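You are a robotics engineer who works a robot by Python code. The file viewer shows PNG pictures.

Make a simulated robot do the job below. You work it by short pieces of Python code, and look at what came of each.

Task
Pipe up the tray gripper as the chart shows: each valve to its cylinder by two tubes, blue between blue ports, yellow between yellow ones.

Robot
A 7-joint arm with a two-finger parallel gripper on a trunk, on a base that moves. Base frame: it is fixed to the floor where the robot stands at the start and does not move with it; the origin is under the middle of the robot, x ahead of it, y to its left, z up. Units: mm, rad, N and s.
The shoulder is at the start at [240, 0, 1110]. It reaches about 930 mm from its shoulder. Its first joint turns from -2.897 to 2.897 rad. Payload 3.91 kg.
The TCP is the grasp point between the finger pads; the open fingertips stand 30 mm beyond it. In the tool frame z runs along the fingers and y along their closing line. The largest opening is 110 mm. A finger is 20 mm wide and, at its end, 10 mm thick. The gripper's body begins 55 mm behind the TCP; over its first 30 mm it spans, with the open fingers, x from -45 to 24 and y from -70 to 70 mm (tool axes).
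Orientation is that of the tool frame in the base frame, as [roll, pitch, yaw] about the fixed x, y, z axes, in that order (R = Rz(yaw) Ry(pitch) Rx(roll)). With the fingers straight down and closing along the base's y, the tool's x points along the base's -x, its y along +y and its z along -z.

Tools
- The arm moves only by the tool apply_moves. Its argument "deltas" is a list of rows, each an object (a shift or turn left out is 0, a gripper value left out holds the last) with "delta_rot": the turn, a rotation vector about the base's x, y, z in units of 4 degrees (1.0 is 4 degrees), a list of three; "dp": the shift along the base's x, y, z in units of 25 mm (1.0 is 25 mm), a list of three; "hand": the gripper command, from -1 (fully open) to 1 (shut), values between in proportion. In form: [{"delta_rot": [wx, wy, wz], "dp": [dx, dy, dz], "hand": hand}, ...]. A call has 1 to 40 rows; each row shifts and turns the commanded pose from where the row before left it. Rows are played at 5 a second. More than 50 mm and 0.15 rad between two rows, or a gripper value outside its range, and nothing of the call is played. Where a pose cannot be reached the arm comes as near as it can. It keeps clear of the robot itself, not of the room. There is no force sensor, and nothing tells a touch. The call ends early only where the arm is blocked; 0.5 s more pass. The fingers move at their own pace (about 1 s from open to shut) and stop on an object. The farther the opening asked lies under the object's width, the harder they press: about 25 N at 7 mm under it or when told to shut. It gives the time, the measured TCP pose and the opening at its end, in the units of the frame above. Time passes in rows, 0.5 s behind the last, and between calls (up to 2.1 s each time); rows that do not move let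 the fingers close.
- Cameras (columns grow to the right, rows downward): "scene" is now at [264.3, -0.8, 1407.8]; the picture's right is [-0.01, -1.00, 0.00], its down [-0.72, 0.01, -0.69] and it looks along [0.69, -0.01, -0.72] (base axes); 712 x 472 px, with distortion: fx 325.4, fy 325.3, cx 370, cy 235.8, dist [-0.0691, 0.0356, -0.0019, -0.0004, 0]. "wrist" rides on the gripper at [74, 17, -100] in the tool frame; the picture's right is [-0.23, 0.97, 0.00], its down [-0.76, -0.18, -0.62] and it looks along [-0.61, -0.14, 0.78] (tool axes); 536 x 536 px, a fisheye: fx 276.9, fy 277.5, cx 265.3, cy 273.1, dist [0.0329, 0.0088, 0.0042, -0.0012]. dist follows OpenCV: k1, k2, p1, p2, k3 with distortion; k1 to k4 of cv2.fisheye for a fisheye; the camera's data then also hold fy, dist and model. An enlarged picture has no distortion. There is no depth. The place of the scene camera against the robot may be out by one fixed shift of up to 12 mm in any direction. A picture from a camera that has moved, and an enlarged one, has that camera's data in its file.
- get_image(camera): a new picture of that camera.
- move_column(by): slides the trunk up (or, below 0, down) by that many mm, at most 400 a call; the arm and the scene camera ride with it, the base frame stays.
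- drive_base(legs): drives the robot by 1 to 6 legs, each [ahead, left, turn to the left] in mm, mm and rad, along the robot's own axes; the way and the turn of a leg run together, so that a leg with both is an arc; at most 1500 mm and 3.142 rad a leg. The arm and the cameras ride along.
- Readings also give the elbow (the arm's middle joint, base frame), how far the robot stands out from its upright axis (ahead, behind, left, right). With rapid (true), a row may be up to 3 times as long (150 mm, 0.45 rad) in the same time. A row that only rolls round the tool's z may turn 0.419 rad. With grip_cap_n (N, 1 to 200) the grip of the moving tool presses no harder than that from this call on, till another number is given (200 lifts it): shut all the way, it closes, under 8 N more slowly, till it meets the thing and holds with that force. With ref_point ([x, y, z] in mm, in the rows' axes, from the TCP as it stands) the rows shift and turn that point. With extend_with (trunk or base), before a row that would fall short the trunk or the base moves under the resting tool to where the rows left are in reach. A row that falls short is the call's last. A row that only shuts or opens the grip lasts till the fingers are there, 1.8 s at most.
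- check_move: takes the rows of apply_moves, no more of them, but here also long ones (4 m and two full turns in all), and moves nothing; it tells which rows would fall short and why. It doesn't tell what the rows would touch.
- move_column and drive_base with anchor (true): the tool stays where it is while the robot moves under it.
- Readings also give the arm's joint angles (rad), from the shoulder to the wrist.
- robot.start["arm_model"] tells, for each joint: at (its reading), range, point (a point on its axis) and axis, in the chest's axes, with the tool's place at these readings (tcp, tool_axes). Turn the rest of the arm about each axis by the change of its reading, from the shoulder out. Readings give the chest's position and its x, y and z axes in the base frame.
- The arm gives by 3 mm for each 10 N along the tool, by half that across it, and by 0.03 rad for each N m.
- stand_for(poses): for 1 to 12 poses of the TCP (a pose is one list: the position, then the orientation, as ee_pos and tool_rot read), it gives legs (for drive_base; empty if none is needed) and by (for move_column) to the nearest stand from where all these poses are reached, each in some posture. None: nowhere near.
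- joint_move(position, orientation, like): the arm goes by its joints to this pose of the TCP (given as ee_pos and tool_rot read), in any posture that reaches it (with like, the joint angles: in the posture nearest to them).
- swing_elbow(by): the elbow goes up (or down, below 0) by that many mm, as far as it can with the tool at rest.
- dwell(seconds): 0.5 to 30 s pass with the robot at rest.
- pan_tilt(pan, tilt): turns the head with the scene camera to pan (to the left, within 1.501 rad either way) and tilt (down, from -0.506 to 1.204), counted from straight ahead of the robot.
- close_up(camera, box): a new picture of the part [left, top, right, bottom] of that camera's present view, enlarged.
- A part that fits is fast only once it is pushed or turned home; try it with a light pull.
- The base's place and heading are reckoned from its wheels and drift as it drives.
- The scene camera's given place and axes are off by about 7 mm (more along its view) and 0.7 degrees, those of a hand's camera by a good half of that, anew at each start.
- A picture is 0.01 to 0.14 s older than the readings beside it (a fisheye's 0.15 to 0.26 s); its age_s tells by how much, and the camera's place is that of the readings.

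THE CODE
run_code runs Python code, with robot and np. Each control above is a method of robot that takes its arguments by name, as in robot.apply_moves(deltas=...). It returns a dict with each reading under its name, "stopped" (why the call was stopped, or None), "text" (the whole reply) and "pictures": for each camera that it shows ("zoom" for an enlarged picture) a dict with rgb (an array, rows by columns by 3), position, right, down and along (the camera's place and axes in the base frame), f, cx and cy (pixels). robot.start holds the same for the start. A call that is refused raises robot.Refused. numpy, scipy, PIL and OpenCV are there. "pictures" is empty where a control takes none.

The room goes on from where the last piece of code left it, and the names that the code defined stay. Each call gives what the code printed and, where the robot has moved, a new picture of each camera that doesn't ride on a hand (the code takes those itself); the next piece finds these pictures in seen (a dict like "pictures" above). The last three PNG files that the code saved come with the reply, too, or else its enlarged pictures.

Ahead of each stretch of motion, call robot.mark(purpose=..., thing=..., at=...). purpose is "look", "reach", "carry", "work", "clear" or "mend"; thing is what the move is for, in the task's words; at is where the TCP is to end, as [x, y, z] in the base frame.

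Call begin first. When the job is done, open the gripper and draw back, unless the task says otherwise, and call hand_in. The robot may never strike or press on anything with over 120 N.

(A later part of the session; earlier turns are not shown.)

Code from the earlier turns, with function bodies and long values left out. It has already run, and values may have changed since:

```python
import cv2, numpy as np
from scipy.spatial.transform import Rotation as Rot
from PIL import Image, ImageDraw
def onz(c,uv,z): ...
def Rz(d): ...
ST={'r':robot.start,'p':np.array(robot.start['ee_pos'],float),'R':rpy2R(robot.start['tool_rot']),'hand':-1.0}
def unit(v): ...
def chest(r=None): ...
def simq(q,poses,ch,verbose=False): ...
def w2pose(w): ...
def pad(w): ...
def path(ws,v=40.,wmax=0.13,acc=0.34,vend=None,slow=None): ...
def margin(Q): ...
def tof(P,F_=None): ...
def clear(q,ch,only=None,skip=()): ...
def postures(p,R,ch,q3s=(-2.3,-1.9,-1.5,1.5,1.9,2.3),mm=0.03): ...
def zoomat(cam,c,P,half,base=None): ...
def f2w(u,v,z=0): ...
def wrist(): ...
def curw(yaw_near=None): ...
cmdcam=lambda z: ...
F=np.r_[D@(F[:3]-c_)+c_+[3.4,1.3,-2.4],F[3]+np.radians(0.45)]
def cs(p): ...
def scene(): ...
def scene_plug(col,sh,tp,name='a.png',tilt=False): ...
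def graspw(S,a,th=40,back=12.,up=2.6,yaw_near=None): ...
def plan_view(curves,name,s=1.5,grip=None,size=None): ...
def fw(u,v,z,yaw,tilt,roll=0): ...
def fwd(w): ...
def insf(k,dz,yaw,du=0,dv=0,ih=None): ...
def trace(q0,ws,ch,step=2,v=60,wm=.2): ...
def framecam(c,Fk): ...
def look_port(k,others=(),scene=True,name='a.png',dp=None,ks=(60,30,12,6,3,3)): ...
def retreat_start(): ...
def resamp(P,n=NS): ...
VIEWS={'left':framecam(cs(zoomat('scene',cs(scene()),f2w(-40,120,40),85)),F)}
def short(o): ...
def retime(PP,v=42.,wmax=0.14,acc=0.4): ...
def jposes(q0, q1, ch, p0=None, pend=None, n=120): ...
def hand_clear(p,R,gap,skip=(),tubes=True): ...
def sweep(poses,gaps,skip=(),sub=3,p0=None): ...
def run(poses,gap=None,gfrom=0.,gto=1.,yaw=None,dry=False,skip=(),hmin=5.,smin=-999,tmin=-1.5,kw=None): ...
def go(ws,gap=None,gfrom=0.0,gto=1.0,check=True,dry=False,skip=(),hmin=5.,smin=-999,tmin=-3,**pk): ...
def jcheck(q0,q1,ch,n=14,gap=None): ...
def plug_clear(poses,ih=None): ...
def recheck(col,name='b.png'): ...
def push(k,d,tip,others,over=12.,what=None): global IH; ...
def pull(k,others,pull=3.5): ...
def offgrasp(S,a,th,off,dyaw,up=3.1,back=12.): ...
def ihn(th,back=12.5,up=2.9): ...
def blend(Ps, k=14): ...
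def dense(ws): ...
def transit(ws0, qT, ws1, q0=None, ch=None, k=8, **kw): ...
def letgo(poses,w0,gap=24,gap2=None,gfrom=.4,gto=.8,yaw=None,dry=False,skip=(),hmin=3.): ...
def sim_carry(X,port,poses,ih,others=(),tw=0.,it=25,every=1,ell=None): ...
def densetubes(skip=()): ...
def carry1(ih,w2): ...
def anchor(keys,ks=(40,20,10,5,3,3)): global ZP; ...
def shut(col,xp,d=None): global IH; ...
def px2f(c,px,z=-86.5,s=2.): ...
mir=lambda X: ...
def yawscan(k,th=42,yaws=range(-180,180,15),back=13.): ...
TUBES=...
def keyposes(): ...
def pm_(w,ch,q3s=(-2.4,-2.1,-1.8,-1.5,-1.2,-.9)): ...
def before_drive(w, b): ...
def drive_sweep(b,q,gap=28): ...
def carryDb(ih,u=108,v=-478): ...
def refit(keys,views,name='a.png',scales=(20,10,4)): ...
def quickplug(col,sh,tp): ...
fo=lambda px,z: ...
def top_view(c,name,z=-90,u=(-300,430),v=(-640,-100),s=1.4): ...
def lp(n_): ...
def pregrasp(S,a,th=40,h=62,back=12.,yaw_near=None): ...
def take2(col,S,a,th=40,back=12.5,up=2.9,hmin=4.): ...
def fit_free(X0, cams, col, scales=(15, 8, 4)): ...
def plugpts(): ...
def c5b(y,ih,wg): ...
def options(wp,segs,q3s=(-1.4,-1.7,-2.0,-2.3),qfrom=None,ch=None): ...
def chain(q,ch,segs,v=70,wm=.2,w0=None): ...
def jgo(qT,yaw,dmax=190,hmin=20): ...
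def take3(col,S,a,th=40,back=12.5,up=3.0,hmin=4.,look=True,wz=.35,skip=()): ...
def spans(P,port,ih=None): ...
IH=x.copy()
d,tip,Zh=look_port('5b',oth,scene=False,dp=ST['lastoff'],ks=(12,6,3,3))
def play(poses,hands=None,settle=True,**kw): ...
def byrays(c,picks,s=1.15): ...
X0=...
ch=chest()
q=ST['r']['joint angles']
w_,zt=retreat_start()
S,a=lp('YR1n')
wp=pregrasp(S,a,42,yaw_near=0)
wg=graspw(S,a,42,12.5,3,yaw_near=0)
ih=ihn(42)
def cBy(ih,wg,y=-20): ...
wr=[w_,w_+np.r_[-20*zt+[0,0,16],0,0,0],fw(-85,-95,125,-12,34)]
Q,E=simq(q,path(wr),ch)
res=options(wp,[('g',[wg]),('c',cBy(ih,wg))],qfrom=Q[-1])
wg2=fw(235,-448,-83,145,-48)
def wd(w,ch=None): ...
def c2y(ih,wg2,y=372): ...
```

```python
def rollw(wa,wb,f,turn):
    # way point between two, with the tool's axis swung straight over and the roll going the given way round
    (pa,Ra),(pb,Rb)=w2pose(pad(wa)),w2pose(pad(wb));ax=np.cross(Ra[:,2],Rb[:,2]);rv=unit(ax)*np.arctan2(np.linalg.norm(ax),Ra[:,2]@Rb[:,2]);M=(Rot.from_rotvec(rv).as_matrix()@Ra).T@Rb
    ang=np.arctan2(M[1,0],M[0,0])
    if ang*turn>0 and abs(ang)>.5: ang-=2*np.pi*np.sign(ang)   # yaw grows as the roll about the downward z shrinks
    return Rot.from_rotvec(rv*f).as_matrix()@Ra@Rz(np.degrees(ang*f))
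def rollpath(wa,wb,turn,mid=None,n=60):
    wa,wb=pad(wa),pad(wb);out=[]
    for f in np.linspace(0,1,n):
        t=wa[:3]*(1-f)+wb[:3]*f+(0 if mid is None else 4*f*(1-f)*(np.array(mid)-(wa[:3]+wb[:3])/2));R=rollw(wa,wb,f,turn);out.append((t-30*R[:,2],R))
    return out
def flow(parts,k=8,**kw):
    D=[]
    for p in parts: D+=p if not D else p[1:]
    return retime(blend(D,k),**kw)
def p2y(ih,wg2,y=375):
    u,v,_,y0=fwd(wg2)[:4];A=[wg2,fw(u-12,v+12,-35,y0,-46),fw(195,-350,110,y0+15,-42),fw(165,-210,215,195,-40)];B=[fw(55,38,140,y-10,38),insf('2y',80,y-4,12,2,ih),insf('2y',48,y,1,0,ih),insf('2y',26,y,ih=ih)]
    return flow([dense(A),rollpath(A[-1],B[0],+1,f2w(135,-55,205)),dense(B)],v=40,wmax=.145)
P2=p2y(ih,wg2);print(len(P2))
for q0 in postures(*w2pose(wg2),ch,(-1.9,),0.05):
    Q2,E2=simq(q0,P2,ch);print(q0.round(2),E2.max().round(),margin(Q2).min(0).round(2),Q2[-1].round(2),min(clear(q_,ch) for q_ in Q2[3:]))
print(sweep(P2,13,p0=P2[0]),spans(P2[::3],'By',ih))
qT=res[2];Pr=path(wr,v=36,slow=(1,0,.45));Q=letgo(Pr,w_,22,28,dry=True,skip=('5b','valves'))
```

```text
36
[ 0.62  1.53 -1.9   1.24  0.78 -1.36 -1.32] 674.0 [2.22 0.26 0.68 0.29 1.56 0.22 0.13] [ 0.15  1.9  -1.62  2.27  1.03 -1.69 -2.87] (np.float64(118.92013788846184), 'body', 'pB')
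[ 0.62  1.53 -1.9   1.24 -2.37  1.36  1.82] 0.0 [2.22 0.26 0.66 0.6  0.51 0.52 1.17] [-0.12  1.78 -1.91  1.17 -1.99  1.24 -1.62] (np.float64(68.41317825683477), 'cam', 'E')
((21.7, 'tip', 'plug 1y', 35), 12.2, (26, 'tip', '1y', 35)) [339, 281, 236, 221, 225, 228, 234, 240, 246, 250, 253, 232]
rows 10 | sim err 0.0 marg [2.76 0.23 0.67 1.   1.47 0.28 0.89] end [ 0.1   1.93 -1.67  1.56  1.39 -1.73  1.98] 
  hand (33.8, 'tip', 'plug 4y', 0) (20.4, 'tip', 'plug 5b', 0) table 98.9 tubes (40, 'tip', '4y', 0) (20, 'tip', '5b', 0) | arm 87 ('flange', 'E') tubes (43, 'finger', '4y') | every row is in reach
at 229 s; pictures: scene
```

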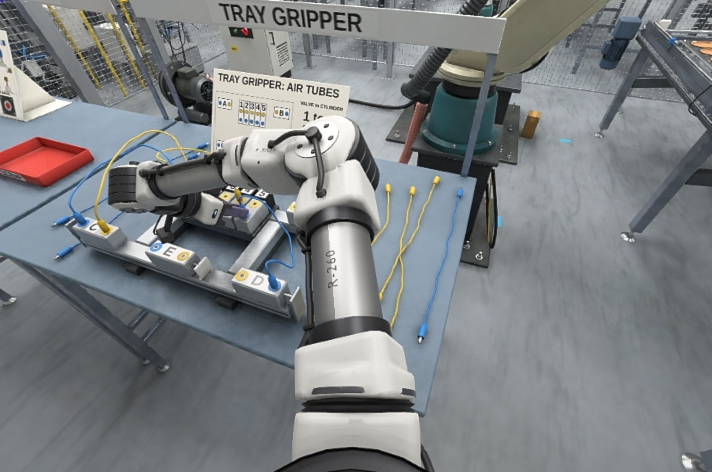

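```python
wpg2=wg2+[0,0,80,0,0,0];q2T=[q0 for q0 in postures(*w2pose(wpg2),ch,(-1.9,),0.05) if q0[5]>0][0]
for q0 in(res[2],res[3]):
    o,qe=chain(q0,ch,[('g',[wg]),('c',cBy(ih,wg,15)+[insf('By',0,15,ih=ih),fw(-20,-195,125,15,34)])],w0=wp);print(short(o),qe.round(2),jcheck(qe,q2T,ch))
for h in(62,100):
  for q3 in(-1.8,-2.0):
    w=pregrasp(S,a,42,h,yaw_near=0);q0=[q_ for q_ in postures(*w2pose(w),ch,(q3,),0.05) if q_[5]>0][0];print(h,q0.round(2),jcheck(Q[-1],q0,ch))
```

```text
g:0/0.34(J6)/0.8/69/0.1 c:0/0.31(J4)/1.1/117/0.3 [ 0.58  2.11 -1.68  1.9   1.45 -1.21  1.51] {'dev': 178, 'sink': 18, 'tubes': (72, 'finger', '5b'), 'hand': ((43.0, 'tip', 'B', 16), 56.7, (66, 'tip', '5b', 15)), 'len': 735, 'arm': 89}
g:0/0.34(J6)/0.8/69/0.1 c:0/0.31(J4)/1.1/117/0.3 [ 0.58  2.11 -1.68  1.9  -1.7   1.21 -1.64] {'dev': 43, 'sink': 0, 'tubes': (113, 'finger', '5b'), 'hand': ((88.9, 'body', 'pB', 15), 81.5, (116, 'tip', '5b', 0)), 'len': 384, 'arm': 119}
62 [ 0.87  1.59 -1.8   1.44 -0.83  1.83 -2.15] {'dev': 177, 'sink': 0, 'tubes': (52, 'finger', '5b'), 'hand': ((38.8, 'body', 'pB', 21), 62.7, (47, 'tip', '5b', 20)), 'len': 696, 'arm': 82}
62 [ 0.81  1.75 -2.    1.44 -0.66  1.71 -2.28] {'dev': 175, 'sink': 0, 'tubes': (39, 'finger', '5b'), 'hand': ((34.4, 'body', 'pB', 21), 62.7, (30, 'tip', '5b', 16)), 'len': 673, 'arm': 76}
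100 [ 0.87  1.68 -1.8   1.46 -0.74  1.84 -2.15] {'dev': 179, 'sink': 0, 'tubes': (69, 'finger', '5b'), 'hand': ((72.2, 'finger', 'pB', 21), 100.7, (61, 'tip', '5b', 20)), 'len': 692, 'arm': 113}
100 [ 0.82  1.84 -2.    1.46 -0.58  1.73 -2.28] {'dev': 175, 'sink': 0, 'tubes': (61, 'finger', '5b'), 'hand': ((63.4, 'finger', 'pB', 20), 100.7, (54, 'tip', '5b', 16)), 'len': 668, 'arm': 107}
at 229 s; pictures: none, as the robot has not moved
```

```python
robot.mark(purpose='clear',thing='blue plug in valve 5',at=[float(v) for v in Pr[-1][0]])
r=letgo(Pr,w_,22,28,yaw=-12,skip=('5b','valves'))
VIEWS['w']=framecam(cmdcam(wrist()),F)
w=pregrasp(S,a,42,72,yaw_near=0);qT=[q0 for q0 in postures(*w2pose(w),chest(),(-1.9,),0.05) if q0[5]>0][0]
robot.mark(purpose='reach',thing='near plug of the top yellow tube on the right',at=[float(v) for v in w2pose(wg)[0]])
r=jgo(qT,w[3]-np.degrees(F[3]))
x=take3('y',S,a,42)
```

```text
rows 10 | sim err 0.0 marg [2.76 0.23 0.67 1.   1.47 0.28 0.89] end [ 0.1   1.93 -1.67  1.56  1.39 -1.73  1.98] 
  hand (33.8, 'tip', 'plug 4y', 0) (20.4, 'tip', 'plug 5b', 0) table 98.9 tubes (40, 'tip', '4y', 0) (20, 'tip', '5b', 0) | arm 87 ('flange', 'E') tubes (43, 'finger', '4y') | every row is in reach
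t 232.3 pos [814.3, -149.3, 1090.9] rot [-3.14, 0.592, 3.044] gap 27.7 q [0.099, 1.934, -1.667, 1.564, 1.396, -1.728, 1.972] elbow [782.5, -489.3, 1284.7] chest [389.6, -686.5, 1154.4] stopped None
   err [ 0.194 -0.128  0.925]
{'dev': 176, 'sink': 0, 'tubes': (54, 'finger', '5b'), 'hand': ((45.6, 'body', 'pB', 21), 72.7, (43, 'tip', '5b', 16)), 'len': 683, 'arm': 87}
t 237.7 pos [884.0, -478.9, 947.6] rot [-3.141, -0.84, -3.09] gap 27.7 q [0.841, 1.703, -1.915, 1.445, -0.717, 1.768, -2.225] elbow [824.7, -745.2, 1190.4] chest [388.8, -685.8, 1156.7] stopped None
   wanted [ 0.847  1.698 -1.9    1.449 -0.723  1.772 -2.213] err [ 0.708 -0.263 -0.718]
plug [ 837.842 -483.246  854.044] az -176.8 el -1.5 e 0.06 n 220 frame [-114. -426.  -86.]
aim [ 837.9   -483.227  854.225]
rows 8 | sim err 0.1 marg [2.02 0.46 0.58 1.12 2.06 0.25 0.74] end [ 0.83  1.6  -1.99  1.43 -0.8   1.68 -2.27] 
  hand (80.2, 'body', 'pB', 3) table 1.5 tubes (137, 'body', '5b', 6) | arm 69 ('flange', 'table') tubes (137, 'body', '5b') | every row is in reach
t 239.6 pos [871.7, -480.9, 878.7] rot [-3.141, -0.841, -3.09] gap 27.7 q [0.827, 1.606, -1.99, 1.435, -0.796, 1.682, -2.26] elbow [824.8, -740.6, 1154.1] chest [390.6, -686.8, 1156.4] stopped None
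   err [-0.939  0.372  1.63 ] [-0.033  0.184 -0.24 ]
in hand: shoulder [ 5.123 -1.925 41.334] angle 39.41 side -0.52 | tips 12.0 behind shoulder, axis 3.2 below tips, y at grip -1.76 e 0.18 306
last tweak [0. 0. 0.]
t 240.6 pos [872.1, -480.8, 878.7] rot [-3.141, -0.841, -3.09] gap 12.9 q [0.827, 1.606, -1.988, 1.435, -0.796, 1.682, -2.262] elbow [824.8, -740.6, 1154.1] chest [390.8, -686.7, 1156.3] stopped None
in hand: shoulder [ 6.078 -0.065 41.132] angle 40.01 side 0.49 | tips 12.4 behind shoulder, axis 2.5 below tips, y at grip -0.22 e 0.28 174
at 241 s; pictures: scene, c.png, a.png, b.png
```

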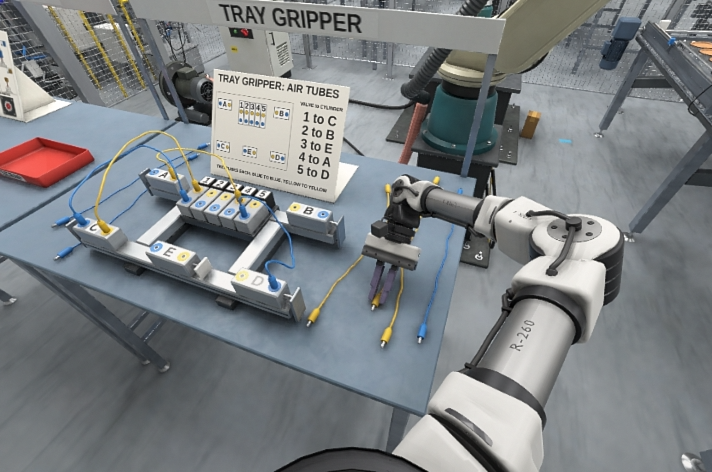

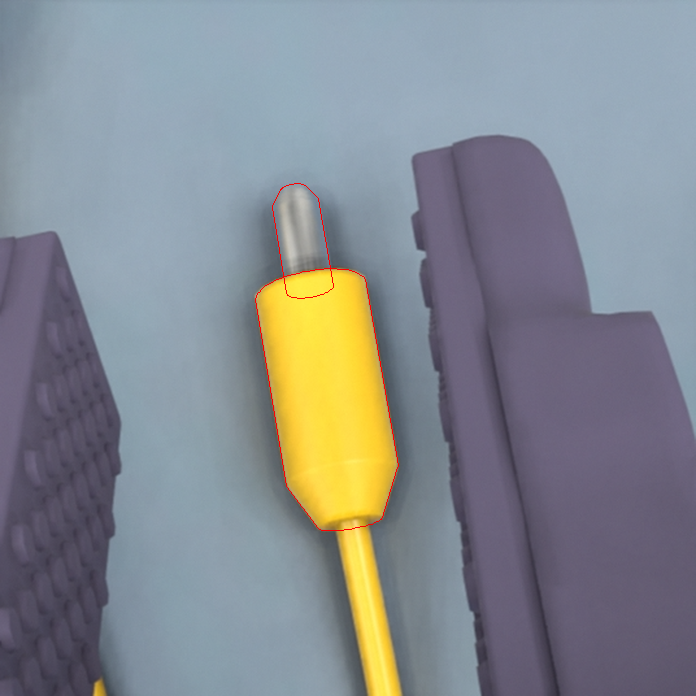

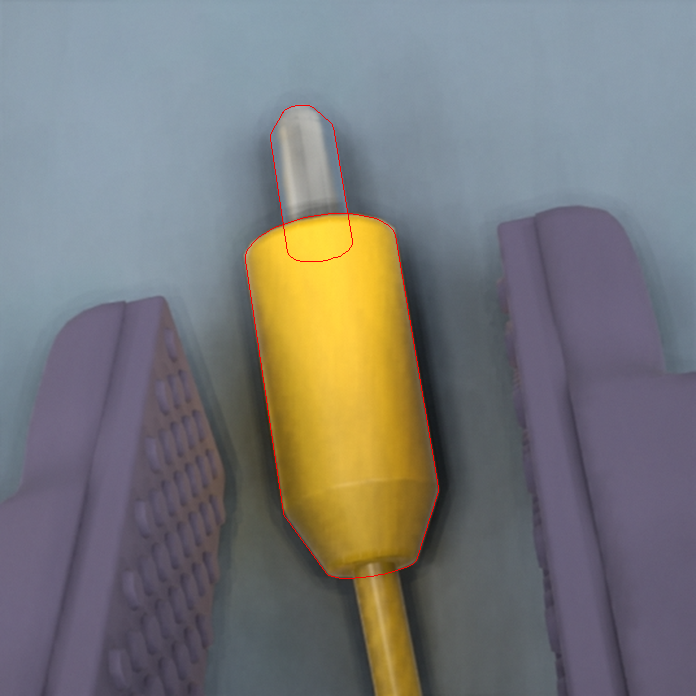

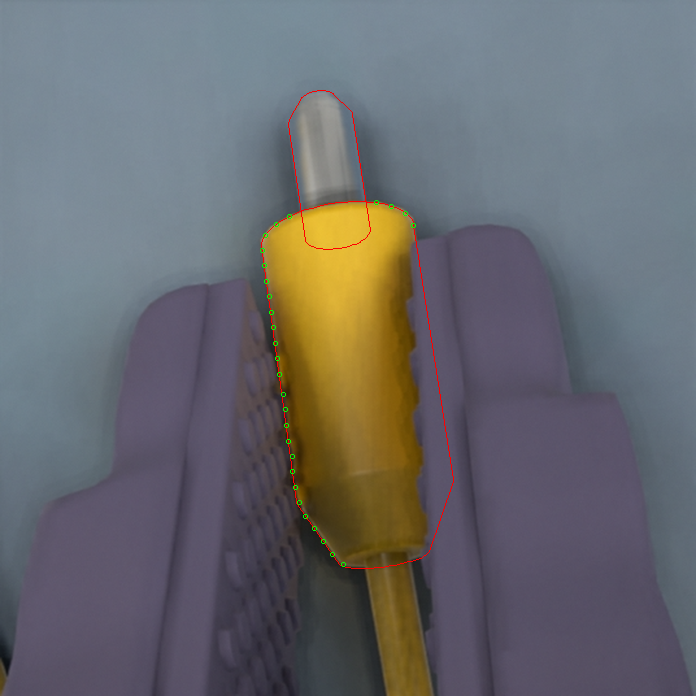

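```python
c0=cs(scene());VIEWS['r2']=framecam(cs(zoomat('scene',c0,f2w(-90,-180,20),60)),F);TUBES['5b']=X0
refit(['5b'],['r2','w'],scales=(10,5,3))
wg=curw();ws=cBy(IH,wg,12)
Q,P=go(ws,v=30,wmax=.12,slow=(0,1,.4),dry=True);print(plug_clear(P))
```

```text
5b [[-189, -252, 30], [-157, -251, 38], [-128, -258, -10], [-91, -230, -43], [-45, -196, -48], [-19, -158, -17], [-19, -127, 31], [-46, -89, 48]]
rows 26 | sim err 0.0 marg [1.7  0.   0.58 0.29 0.85 0.33 0.75] end [ 0.46  1.96 -1.88  1.85 -2.01  1.18 -1.44] 
  hand (31.9, 'tip', 'B', 25) table 3.7 tubes (38, 'tip', '5b', 25) | arm 77 ('flange', 'table') tubes (37, 'finger', '5b') | every row is in reach
(np.float64(12.0), 'B', 25)
at 241 s; pictures: scene, a.png
```

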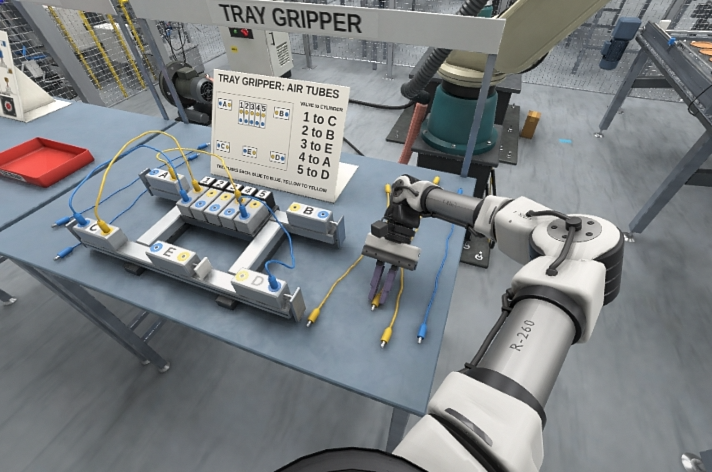

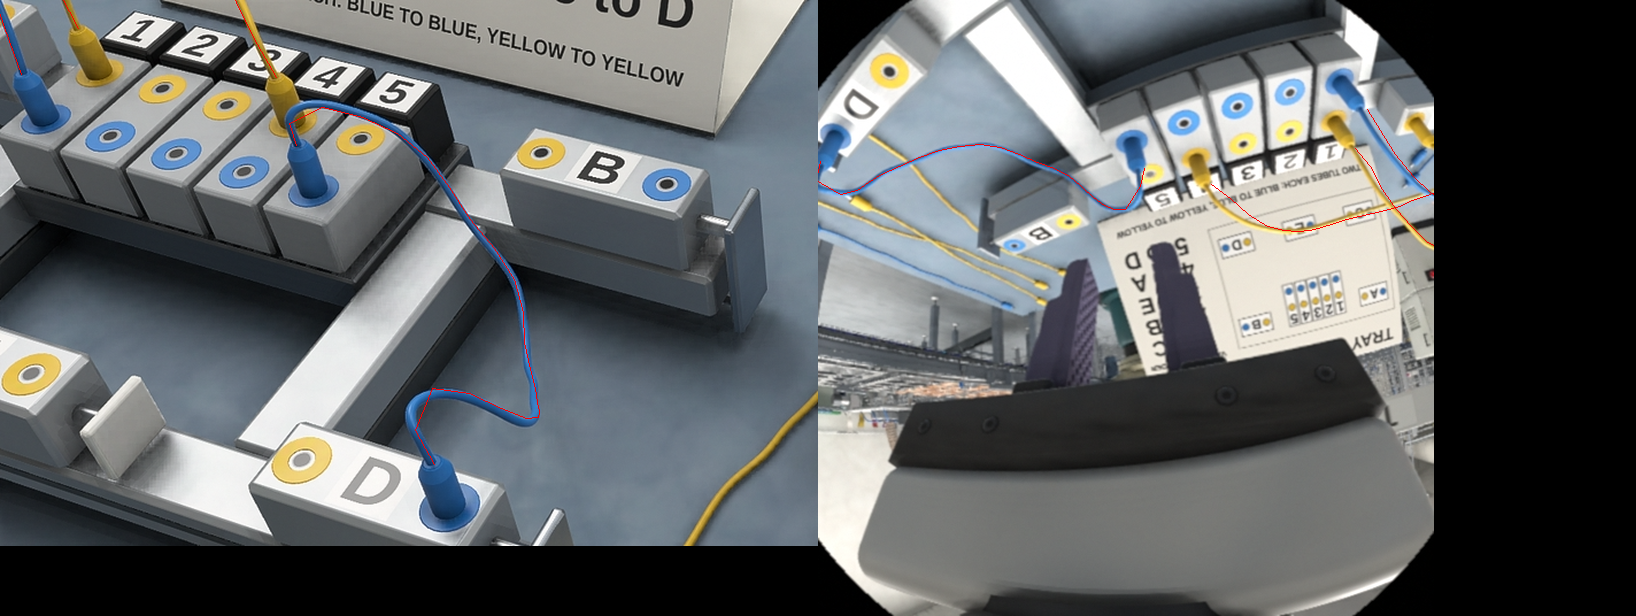

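```python
def arrive(k,oth,col=None,scene_=True):
    global IH,Zh
    x=recheck(k[1]);ST['off']=np.zeros(3)
    if np.linalg.norm(x[:3]-IH[:3])<1.5: IH=np.r_[(IH[:3]+x[:3])/2,.7*IH[3]+.3*x[3],(IH[4]+x[4])/2]
    else: IH=x
    d,tip,Zh=look_port(k,oth,scene=scene_);return d,tip
robot.mark(purpose='carry',thing='yellow tube plug to cylinder B yellow port',at=[float(v) for v in P[-1][0]])
r=go(ws,v=30,wmax=.12,slow=(0,1,.4))
oth=('Bb','5y');d,tip=arrive('By',oth)
Zt=cs(zoomat('scene',cs(scene()),f2w(130,-330,-40),75));Image.fromarray(Zt['rgb']).resize((1068,712),Image.LANCZOS).save('c.png')
```

```text
rows 26 | sim err 0.0 marg [1.7  0.   0.58 0.29 0.85 0.33 0.75] end [ 0.46  1.96 -1.88  1.85 -2.01  1.18 -1.44] 
  hand (31.9, 'tip', 'B', 25) table 3.7 tubes (38, 'tip', '5b', 25) | arm 77 ('flange', 'table') tubes (37, 'finger', '5b') | every row is in reach
t 246.2 pos [926.7, -230.9, 1000.8] rot [-3.124, 0.697, -2.818] gap 12.9 q [0.499, 1.812, -1.752, 1.841, -2.1, 1.321, -1.522] elbow [832.0, -622.1, 1236.2] chest [391.0, -686.7, 1156.4] stopped None
   err [ 1.152 -0.972 -0.714] [-0.289 -0.021 -0.286]
in hand: shoulder [ 5.756 -0.16  41.503] angle 38.85 side 0.23 | tips 12.6 behind shoulder, axis 2.7 below tips, y at grip -0.23 e 0.16 97
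pnp [ 2.757  1.149 -1.964  0.008 -0.016 -0.001] [('By', 110, 0.35), ('Bb', 111, 0.31), ('5y', 110, 0.23)]
shoulder - port [-1.969  0.006 26.482] tip [-2.003 -0.067 12.989] | tool - commanded [-1.986  0.452  0.739]
at 246 s; pictures: scene, b.png, a.png, c.png
```

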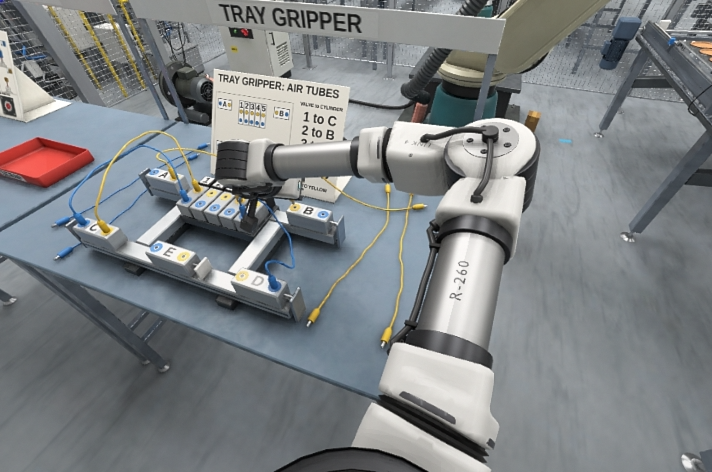

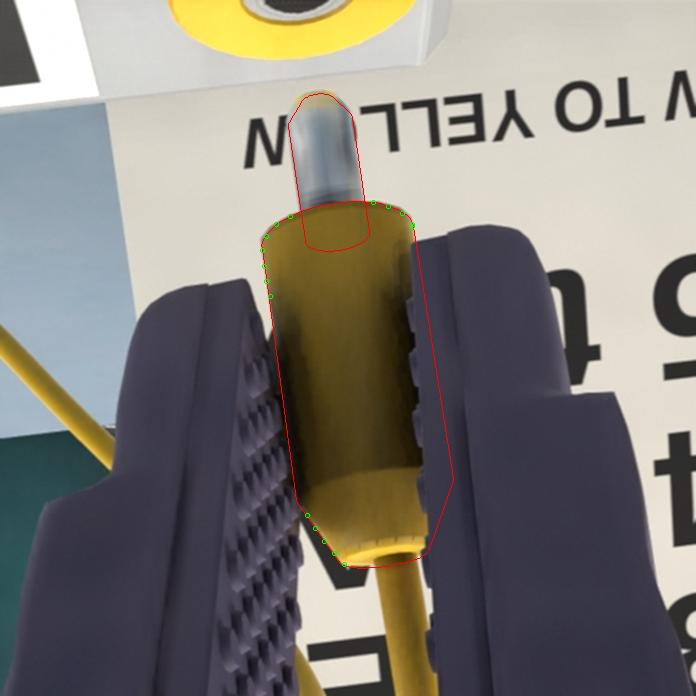

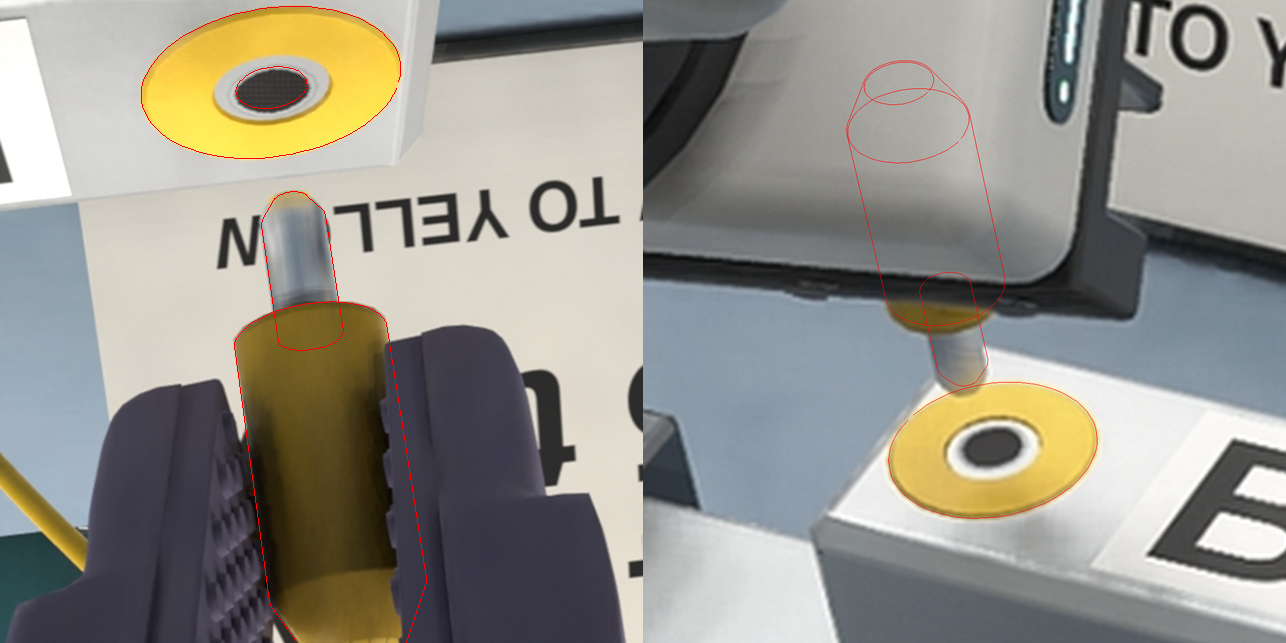

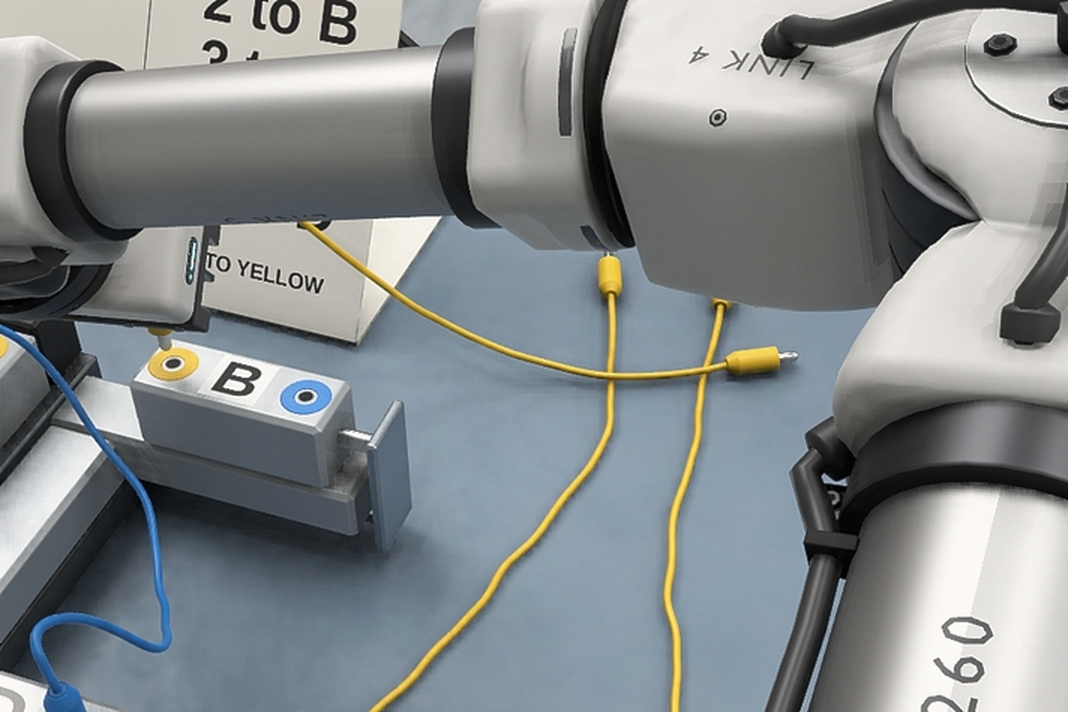

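```python
d[2]-=.5
hh=push('By',d,tip,oth,over=12,what='yellow tube plug into cylinder B yellow port')
if abs(hh)<0.9: pull('By',oth)
S,a=scene_plug('y',(422.5,206),(426,205.5),name='c.png')
```

```text
tilt fix 0.0 hand (48.6, 'tip', 'rbeam', 4) (26, 'finger', '5b', 4)
t 248.1 pos [926.4, -231.0, 976.3] rot [-3.129, 0.721, -2.821] gap 12.8 q [0.487, 1.777, -1.805, 1.843, -2.178, 1.302, -1.471] elbow [835.1, -614.6, 1220.6] chest [388.3, -687.5, 1156.3] stopped None
   err [-1.134 -1.102 12.768] [ 0.356 -1.255 -0.275]
pnp [ 1.329 -2.299 -0.188 -0.011 -0.013  0.007] [('By', 46, 0.76), ('Bb', 111, 0.34), ('5y', 110, 0.31)]
shoulder - port [0.289 0.181 0.017] tip [  0.491   0.241 -13.475] | tool - commanded [-2.338  0.272 11.827]
plug stands -0.12 over the port (e 0.28 n 109)
t 248.9 pos [927.8, -230.3, 977.4] rot [-3.125, 0.692, -2.819] gap 12.8 q [0.492, 1.785, -1.792, 1.834, -2.136, 1.299, -1.499] elbow [836.0, -618.0, 1223.2] chest [390.7, -686.4, 1155.3] stopped None
   err [ 0.266 -0.402 -1.632] [-0.339  0.265 -0.306]
pnp [ 2.024  1.271  0.614  0.011 -0.016 -0.   ] [('By', 46, 0.65), ('Bb', 111, 0.34), ('5y', 111, 0.29)]
shoulder - port [0.403 0.242 0.222] tip [  0.32    0.167 -13.272] | tool - commanded [-1.468  0.653 -2.963]
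plug stands 0.24 over the port (e 0.33 n 107)
HOLDS | pull taken up 3.7 mm
plug [1179.62  -466.379  853.604] az -53.3 el 0.0 e 0.52 frame [ 228. -446.  -86.]
at 249 s; pictures: scene, a.png, b.png, c.png
```

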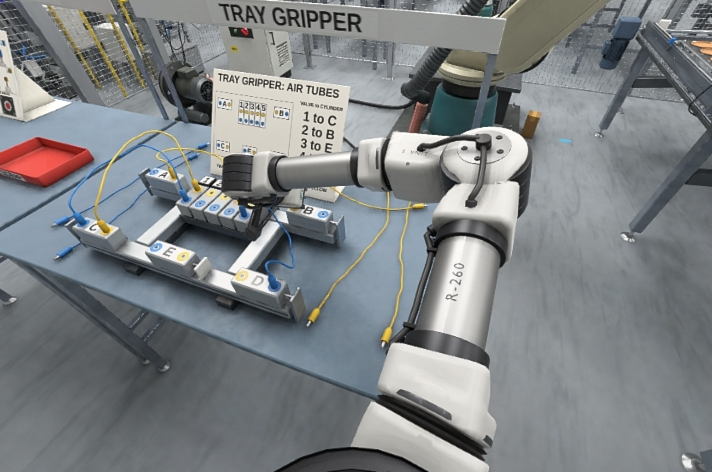

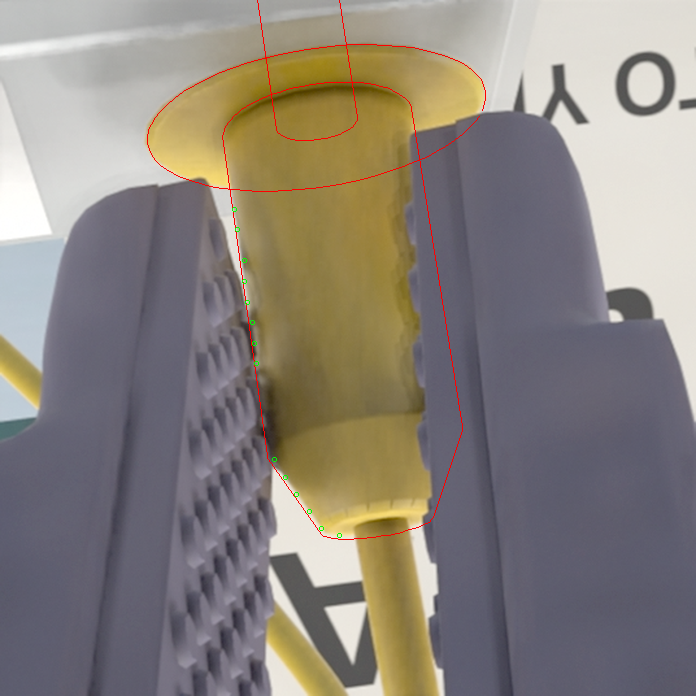

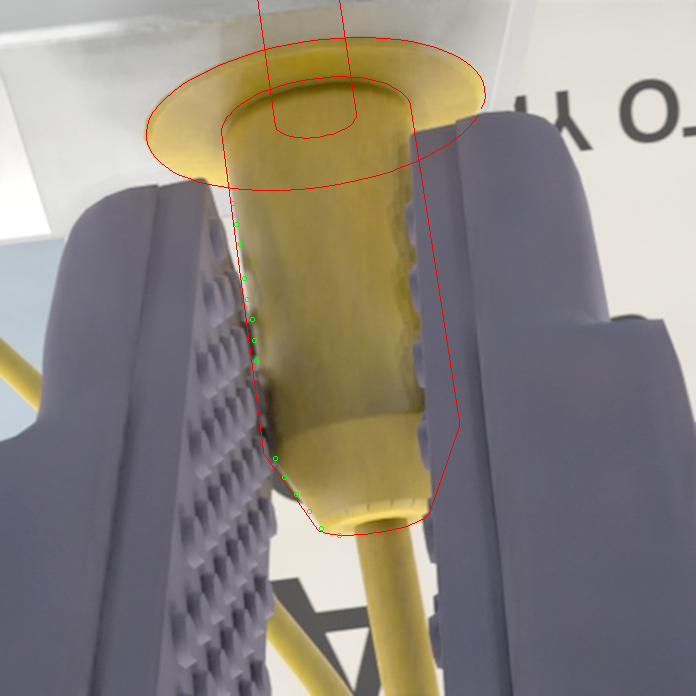

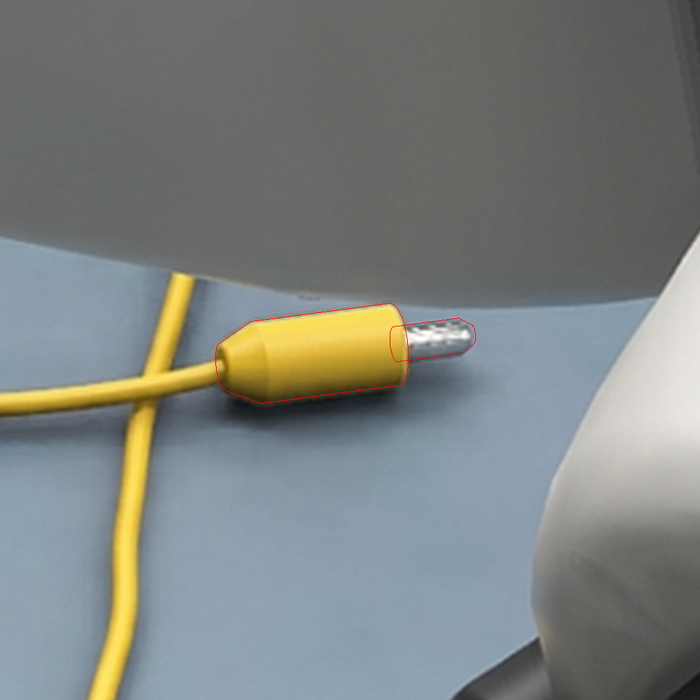

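```python
tl=tof(S-30*a);TUBES['2y']=resamp([[22,-180,30],[35,-178,62],[80,-190,65],[130,-240,10],[165,-310,-55],[195,-380,-84],tl])
ch=chest();w_,zt=retreat_start();wr=[w_,w_+np.r_[-20*zt+[0,0,16],0,0,0],fw(-15,-205,120,10,34)];Pr=path(wr,v=36,slow=(1,0,.45));Q=letgo(Pr,w_,22,28,dry=True,skip=('By','B','2y'))
th=44;ih=ihn(th);wp=pregrasp(S,a,th,62,yaw_near=120);wg2=graspw(S,a,th,12.5,3,yaw_near=120)
for q3 in(-1.6,-1.9):
    qT=[q0 for q0 in postures(*w2pose(wp),ch,(q3,),0.05) if q0[5]>0][0];print(qT.round(2),jcheck(Q[-1],qT,ch))
P2=p2y(ih,wg2);Q2,E2=simq(qT,[w2pose(wg2)]+P2,ch);print(len(P2),E2.max(),margin(Q2).min(0).round(2),Q2[-1].round(2))
Xs,tw=sim_carry(TUBES['2y'],'By',[w2pose(wg2)]+P2+path([insf('2y',26,15,ih=ih),insf('2y',0,15,ih=ih)]),ih,densetubes(('2y',))+plugpts(),it=20);print(np.degrees(tw),Xs[-1][::3].round().astype(int).tolist())
plan_view([(TUBES[k],(0,0,255) if k[1]=='b' else (200,160,0)) for k in TUBES if k!='2y']+[(X,(150,150,150)) for X in Xs[::4]]+[(Xs[-1],(255,0,0))],'a.png',s=1.2)
```

```text
rows 9 | sim err 0.1 marg [2.28 0.23 0.78 0.66 0.73 0.58 1.41] end [ 0.59  1.93 -1.56  1.9  -1.83  1.43 -1.59] 
  hand (49.9, 'tip', 'rbeam', 0) (27.4, 'tip', 'plug By', 0) table 99.9 tubes (23, 'finger', '5b', 0) (20, 'tip', '2y', 0) | arm 116 ('flange', 'B') tubes (28, 'finger', '5b') | every row is in reach
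[ 0.41  1.46 -1.6   0.93 -2.4   1.75  1.88] {'dev': 69, 'sink': 0, 'tubes': (51, 'finger', '2y'), 'hand': ((81.2, 'body', 'chart', 18), 62.7, (49, 'tip', '2y', 7)), 'len': 377, 'arm': 104}
[ 0.39  1.61 -1.9   0.93 -2.09  1.63  1.97] {'dev': 46, 'sink': 0, 'tubes': (35, 'body', '2y'), 'hand': ((73.9, 'tip', 'plug By', 3), 62.7, (32, 'body', '2y', 13)), 'len': 358, 'arm': 104}
38 0.017108653975035904 [2.36 0.24 0.61 0.61 0.74 0.32 1.01] [-0.13  1.81 -1.95  1.19 -2.    1.22 -1.57]
-15.718340759239485 [[22, -180, 30], [52, -167, 75], [100, -137, 79], [133, -91, 68], [135, -34, 67], [102, 12, 77], [50, 36, 81], [4, 42, 49]]
at 249 s; pictures: scene, a.png
```

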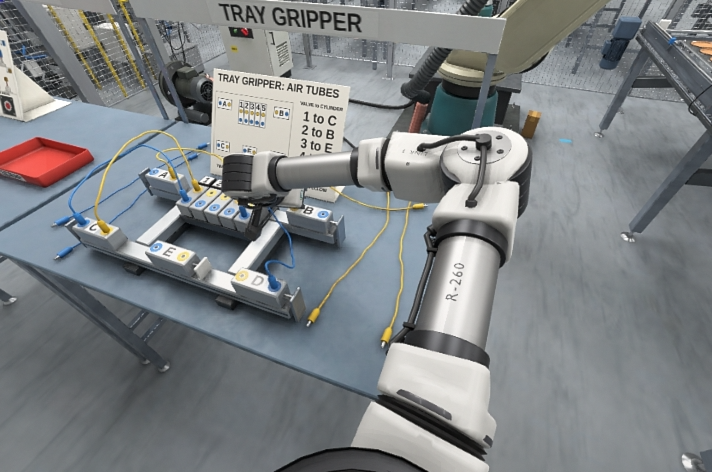

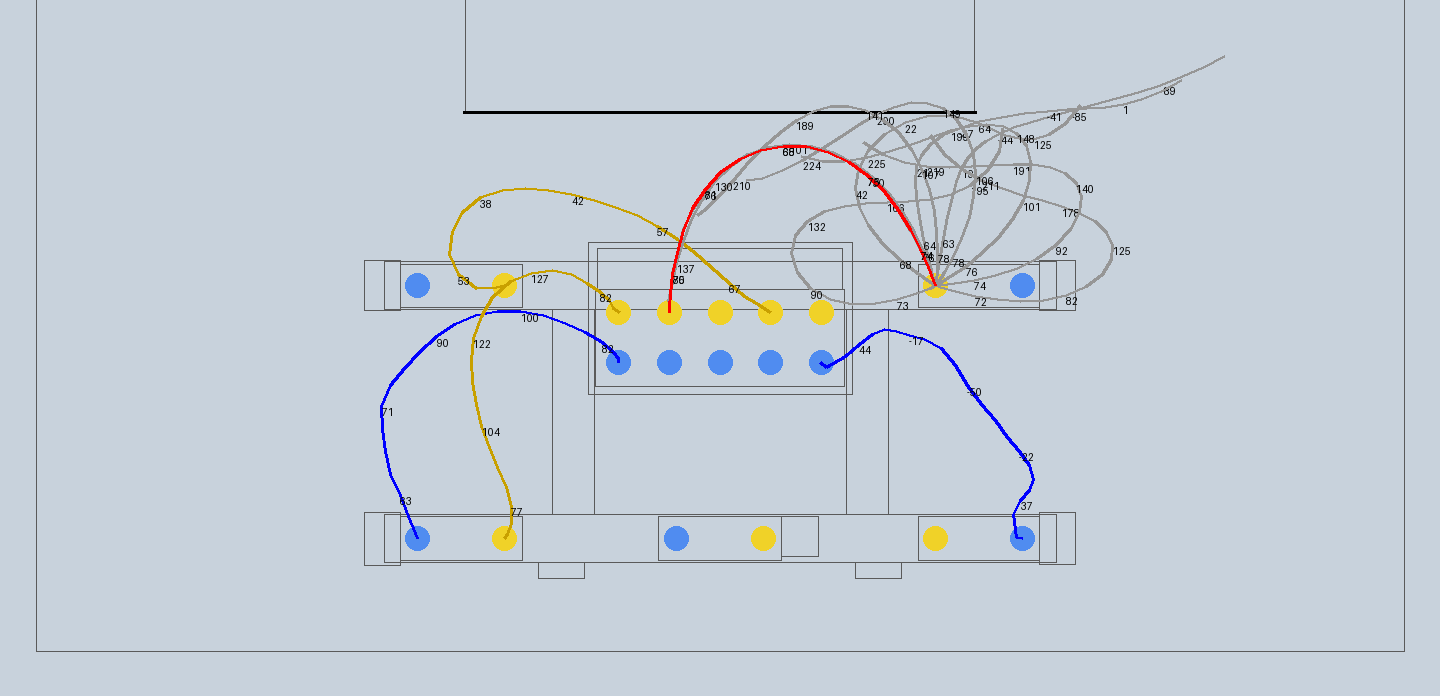

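```python
def reach(wp,q3,br=1,gap=None,mid=None,dry=False,skip=(),hmin=15,via_h=50,smin=8):
    # flowing joint-like path to a point over the pre-grasp, then straight down to it
    ch=chest();w1=wp+np.r_[0,0,via_h,0,0,0];qs=[q0 for q0 in postures(*w2pose(w1),ch,(q3,),0.03) if q0[5]*br>0];qT=qs[0];q=np.array(ST['r']['joint angles'])
    P=flow([jposes(q,qT,ch,pend=w2pose(w1)),dense([w1,wp])],v=44,wmax=.145)
    return run(P,gap,.3,.7,wp[3]-np.degrees(F[3]),dry,skip,hmin,smin)
robot.mark(purpose='clear',thing='yellow plug in cylinder B',at=[float(v) for v in Pr[-1][0]])
r=letgo(Pr,w_,22,28,yaw=10,skip=('By','B','2y'))
robot.mark(purpose='reach',thing='free plug of the yellow tube from cylinder B',at=[float(v) for v in w2pose(wg2)[0]])
wp=pregrasp(S,a,th,55,yaw_near=120);reach(wp,-1.65,dry=True,via_h=40)
r=reach(wp,-1.65,via_h=40)
x=take3('y',S,a,th,skip=('2y',))
```

```text
rows 9 | sim err 0.1 marg [2.28 0.23 0.78 0.66 0.73 0.58 1.41] end [ 0.59  1.93 -1.56  1.9  -1.83  1.43 -1.59] 
  hand (49.9, 'tip', 'rbeam', 0) (27.4, 'tip', 'plug By', 0) table 99.9 tubes (23, 'finger', '5b', 0) (20, 'tip', '2y', 0) | arm 116 ('flange', 'B') tubes (28, 'finger', '5b') | every row is in reach
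t 251.6 pos [896.3, -256.3, 1084.2] rot [3.141, 0.595, -2.858] gap 27.9 q [0.581, 1.925, -1.564, 1.894, -1.831, 1.431, -1.593] elbow [821.0, -646.5, 1281.0] chest [390.3, -686.6, 1155.4] stopped None
   err [ 0.182  1.075 -0.775]
rows 32 | sim err 0.0 marg [2.28 0.24 0.98 0.68 0.37 0.2  1.15] end [ 0.41  1.41 -1.52  0.92 -2.49  1.77  1.85] 
  hand (86.6, 'tip', 'plug By', 3) table 55.7 tubes (50, 'tip', '2y', 31) | arm 101 ('flange', 'chart') tubes (52, 'finger', '2y') | every row is in reach
rows 32 | sim err 0.0 marg [2.28 0.24 0.98 0.68 0.37 0.2  1.15] end [ 0.41  1.41 -1.52  0.92 -2.49  1.77  1.85] 
  hand (86.6, 'tip', 'plug By', 3) table 55.7 tubes (50, 'tip', '2y', 31) | arm 101 ('flange', 'chart') tubes (52, 'finger', '2y') | every row is in reach
t 258.4 pos [1152.9, -429.2, 931.5] rot [3.141, -0.803, -0.932] gap 27.9 q [0.405, 1.471, -1.639, 0.913, -2.368, 1.73, 1.89] elbow [835.3, -584.9, 1117.1] chest [390.3, -686.6, 1154.9] stopped None
   err [ 0.492  0.613 -0.376] [-0.021  0.014 -0.08 ]
plug [1179.978 -465.84   851.845] az -52.1 el -0.6 e 0.07 n 232 frame [ 228. -446.  -88.]
aim [1179.612 -465.55   853.233]
rows 7 | sim err 0.1 marg [2.45 0.7  0.89 0.83 0.46 0.28 1.1 ] end [ 0.4   1.4  -1.67  0.87 -2.4   1.63  1.9 ] 
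  hand (93.8, 'body', 'chart', 0) table 0.5 tubes (224, 'body', '5b', 2) | arm 67 ('fore', 'pB') tubes (168, 'wrist', '5b') | every row is in reach
t 260.1 pos [1158.7, -437.7, 878.1] rot [3.138, -0.807, -0.906] gap 27.9 q [0.401, 1.4, -1.677, 0.864, -2.402, 1.632, 1.897] elbow [833.2, -586.8, 1090.9] chest [390.3, -686.4, 1154.5] stopped None
   err [0.045 0.975 1.494] [-0.275 -0.034 -0.006]
in hand: shoulder [ 7.001 -0.141 42.242] angle 46.28 side 0.31 | tips 13.5 behind shoulder, axis 4.0 below tips, y at grip -0.24 e 0.32 302
last tweak [ 0.     0.    -1.435]
t 261.4 pos [1158.4, -437.6, 878.0] rot [-3.14, -0.811, -0.906] gap 12.5 q [0.401, 1.4, -1.679, 0.866, -2.405, 1.632, 1.899] elbow [833.2, -586.8, 1090.9] chest [390.1, -686.3, 1154.5] stopped None
in hand: shoulder [ 7.648  0.078 41.028] angle 45.65 side -0.10 | tips 13.2 behind shoulder, axis 2.5 below tips, y at grip 0.11 e 0.40 173
at 261 s; pictures: scene, c.png, a.png, b.png
```

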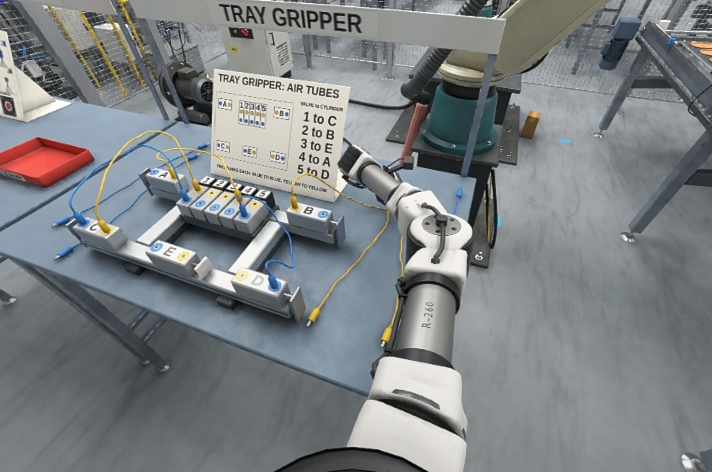

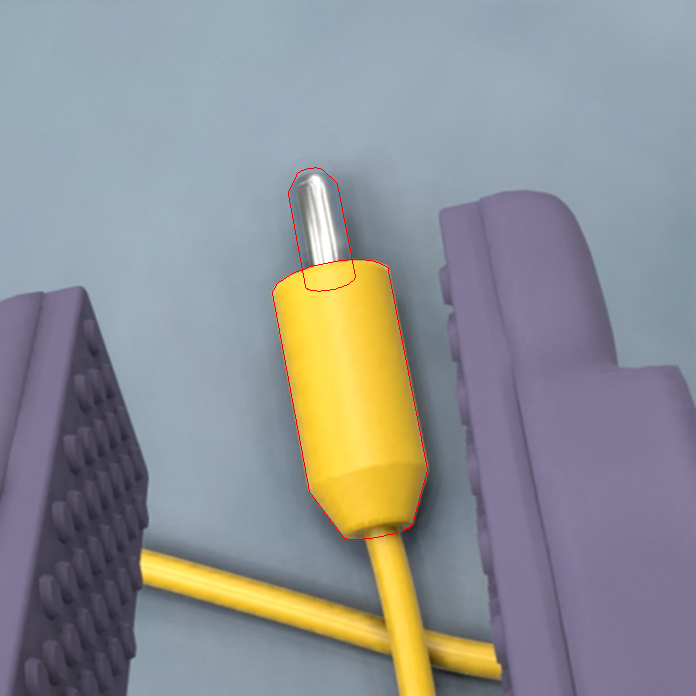

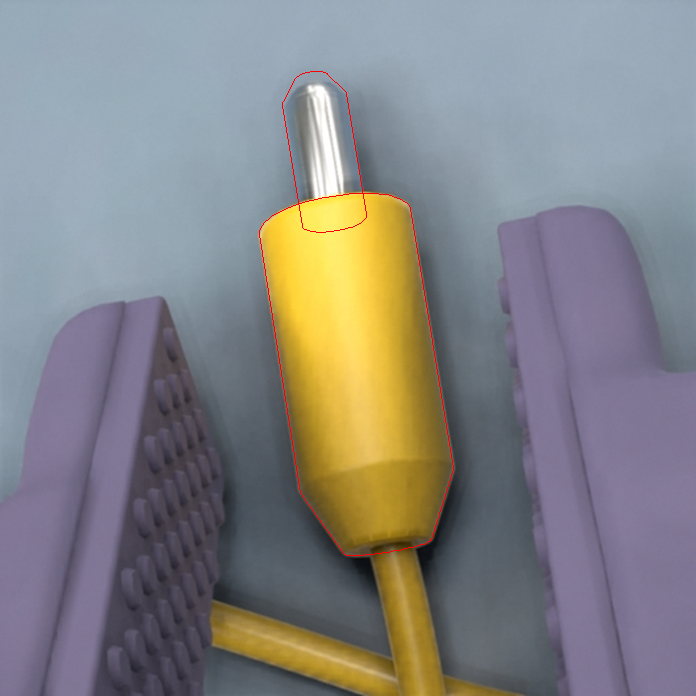

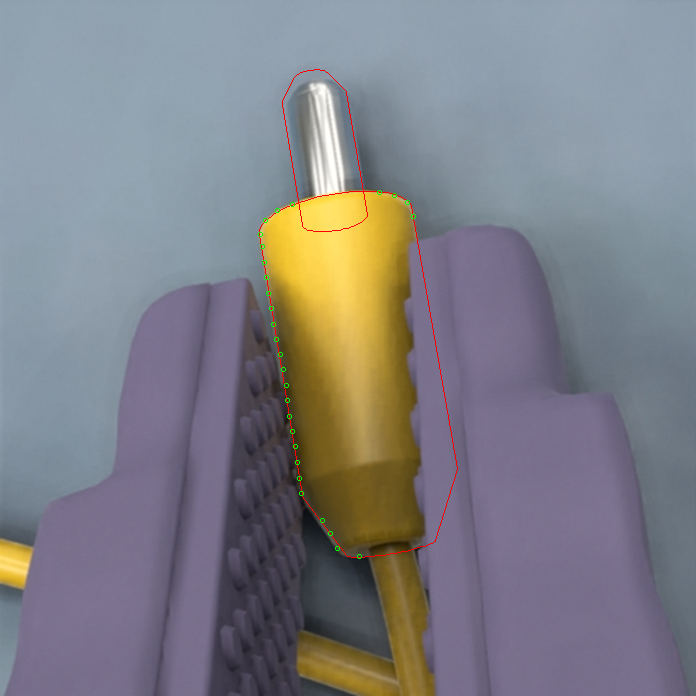

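```python
IH[3]=np.radians(44.0)
def p2y(ih,wg2,y=375):
    u,v,_,y0=fwd(wg2)[:4];A=[wg2,fw(u-8,v+10,-35,y0,-45),fw(198,-360,140,y0+18,-42),fw(178,-220,255,185,-38)];B=[fw(55,38,150,y-10,38),insf('2y',85,y-4,12,2,ih),insf('2y',48,y,1,0,ih),insf('2y',26,y,ih=ih)]
    return flow([dense(A),rollpath(A[-1],B[0],+1,f2w(145,-55,245)),dense(B)],v=42,wmax=.148,acc=.36)
P2=p2y(IH,curw());print(len(P2),spans(P2[::3],'By'),plug_clear(P2))
Q=run(P2,dry=True,skip=('2y',))
print([np.linalg.norm(P2[i][0]-P2[i-1][0]).round() for i in range(-5,0)],hand_clear(*w2pose(pad(insf('2y',-1,15))),20,skip=('valves','2y')))
```

```text
38 [323, 278, 258, 259, 267, 270, 273, 275, 275, 272, 266, 254, 226] (np.float64(12.5), 'valves', 37)
rows 38 | sim err 0.1 marg [2.39 0.28 0.79 0.33 0.47 0.21 1.1 ] end [-0.09  1.7  -1.78  1.19 -2.15  1.32 -1.63] 
  hand (22.6, 'tip', 'plug 1y', 37) table 2.5 tubes (27, 'tip', '1y', 37) | arm 73 ('fore', 'pB') tubes (23, 'finger', '1y') | every row is in reach
[np.float64(31.0), np.float64(41.0), np.float64(38.0), np.float64(25.0), np.float64(11.0)] ((14.7, 'tip', 'plug 1y'), 97.3, (22, 'tip', '1y'))
at 261 s; pictures: scene
```

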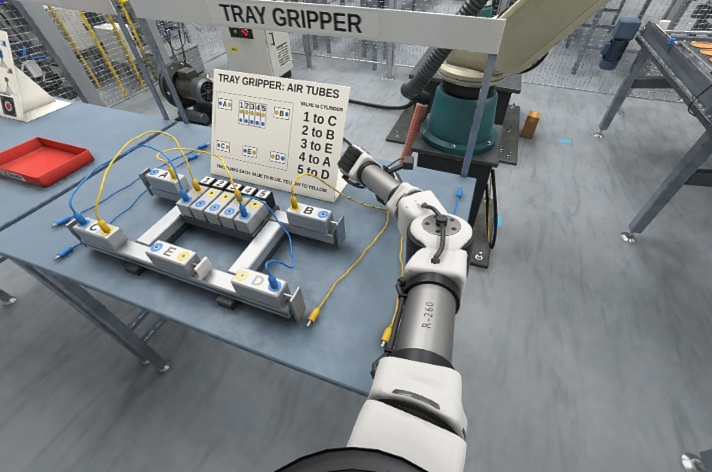

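```python
robot.mark(purpose='carry',thing='yellow tube plug to valve 2 yellow port',at=[float(v) for v in P2[-1][0]])
r=run(P2,yaw=15,skip=('2y',))
oth=('2b','3y','3b');d,tip=arrive('2y',oth)
Zt=cs(zoomat('scene',cs(scene()),f2w(40,-70,40),70));Image.fromarray(Zt['rgb']).resize((1068,712),Image.LANCZOS).save('c.png')
```

```text
rows 38 | sim err 0.1 marg [2.39 0.28 0.79 0.33 0.47 0.21 1.1 ] end [-0.09  1.7  -1.78  1.19 -2.15  1.32 -1.63] 
  hand (22.6, 'tip', 'plug 1y', 37) table 2.5 tubes (27, 'tip', '1y', 37) | arm 73 ('fore', 'pB') tubes (23, 'finger', '1y') | every row is in reach
t 269.4 pos [878.8, -13.0, 1001.4] rot [3.139, 0.769, -2.772] gap 12.5 q [-0.094, 1.691, -1.775, 1.19, -2.159, 1.314, -1.628] elbow [767.0, -424.7, 1192.7] chest [390.1, -686.6, 1157.7] stopped None
   err [-0.344  0.799  0.47 ] [ 0.024 -0.056  0.1  ]
in hand: shoulder [ 7.104 -0.216 41.487] angle 42.09 side -0.42 | tips 13.3 behind shoulder, axis 2.4 below tips, y at grip -0.08 e 0.33 106
pnp [ 5.96   3.606  1.159  0.004 -0.015  0.004] [('2y', 110, 0.5), ('2b', 111, 0.44), ('3y', 110, 0.48), ('3b', 111, 0.46)]
shoulder - port [ 1.063  3.552 29.42 ] tip [ 1.111  3.566 15.926] | tool - commanded [0.797 3.868 3.508]
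at 269 s; pictures: scene, b.png, a.png, c.png
```

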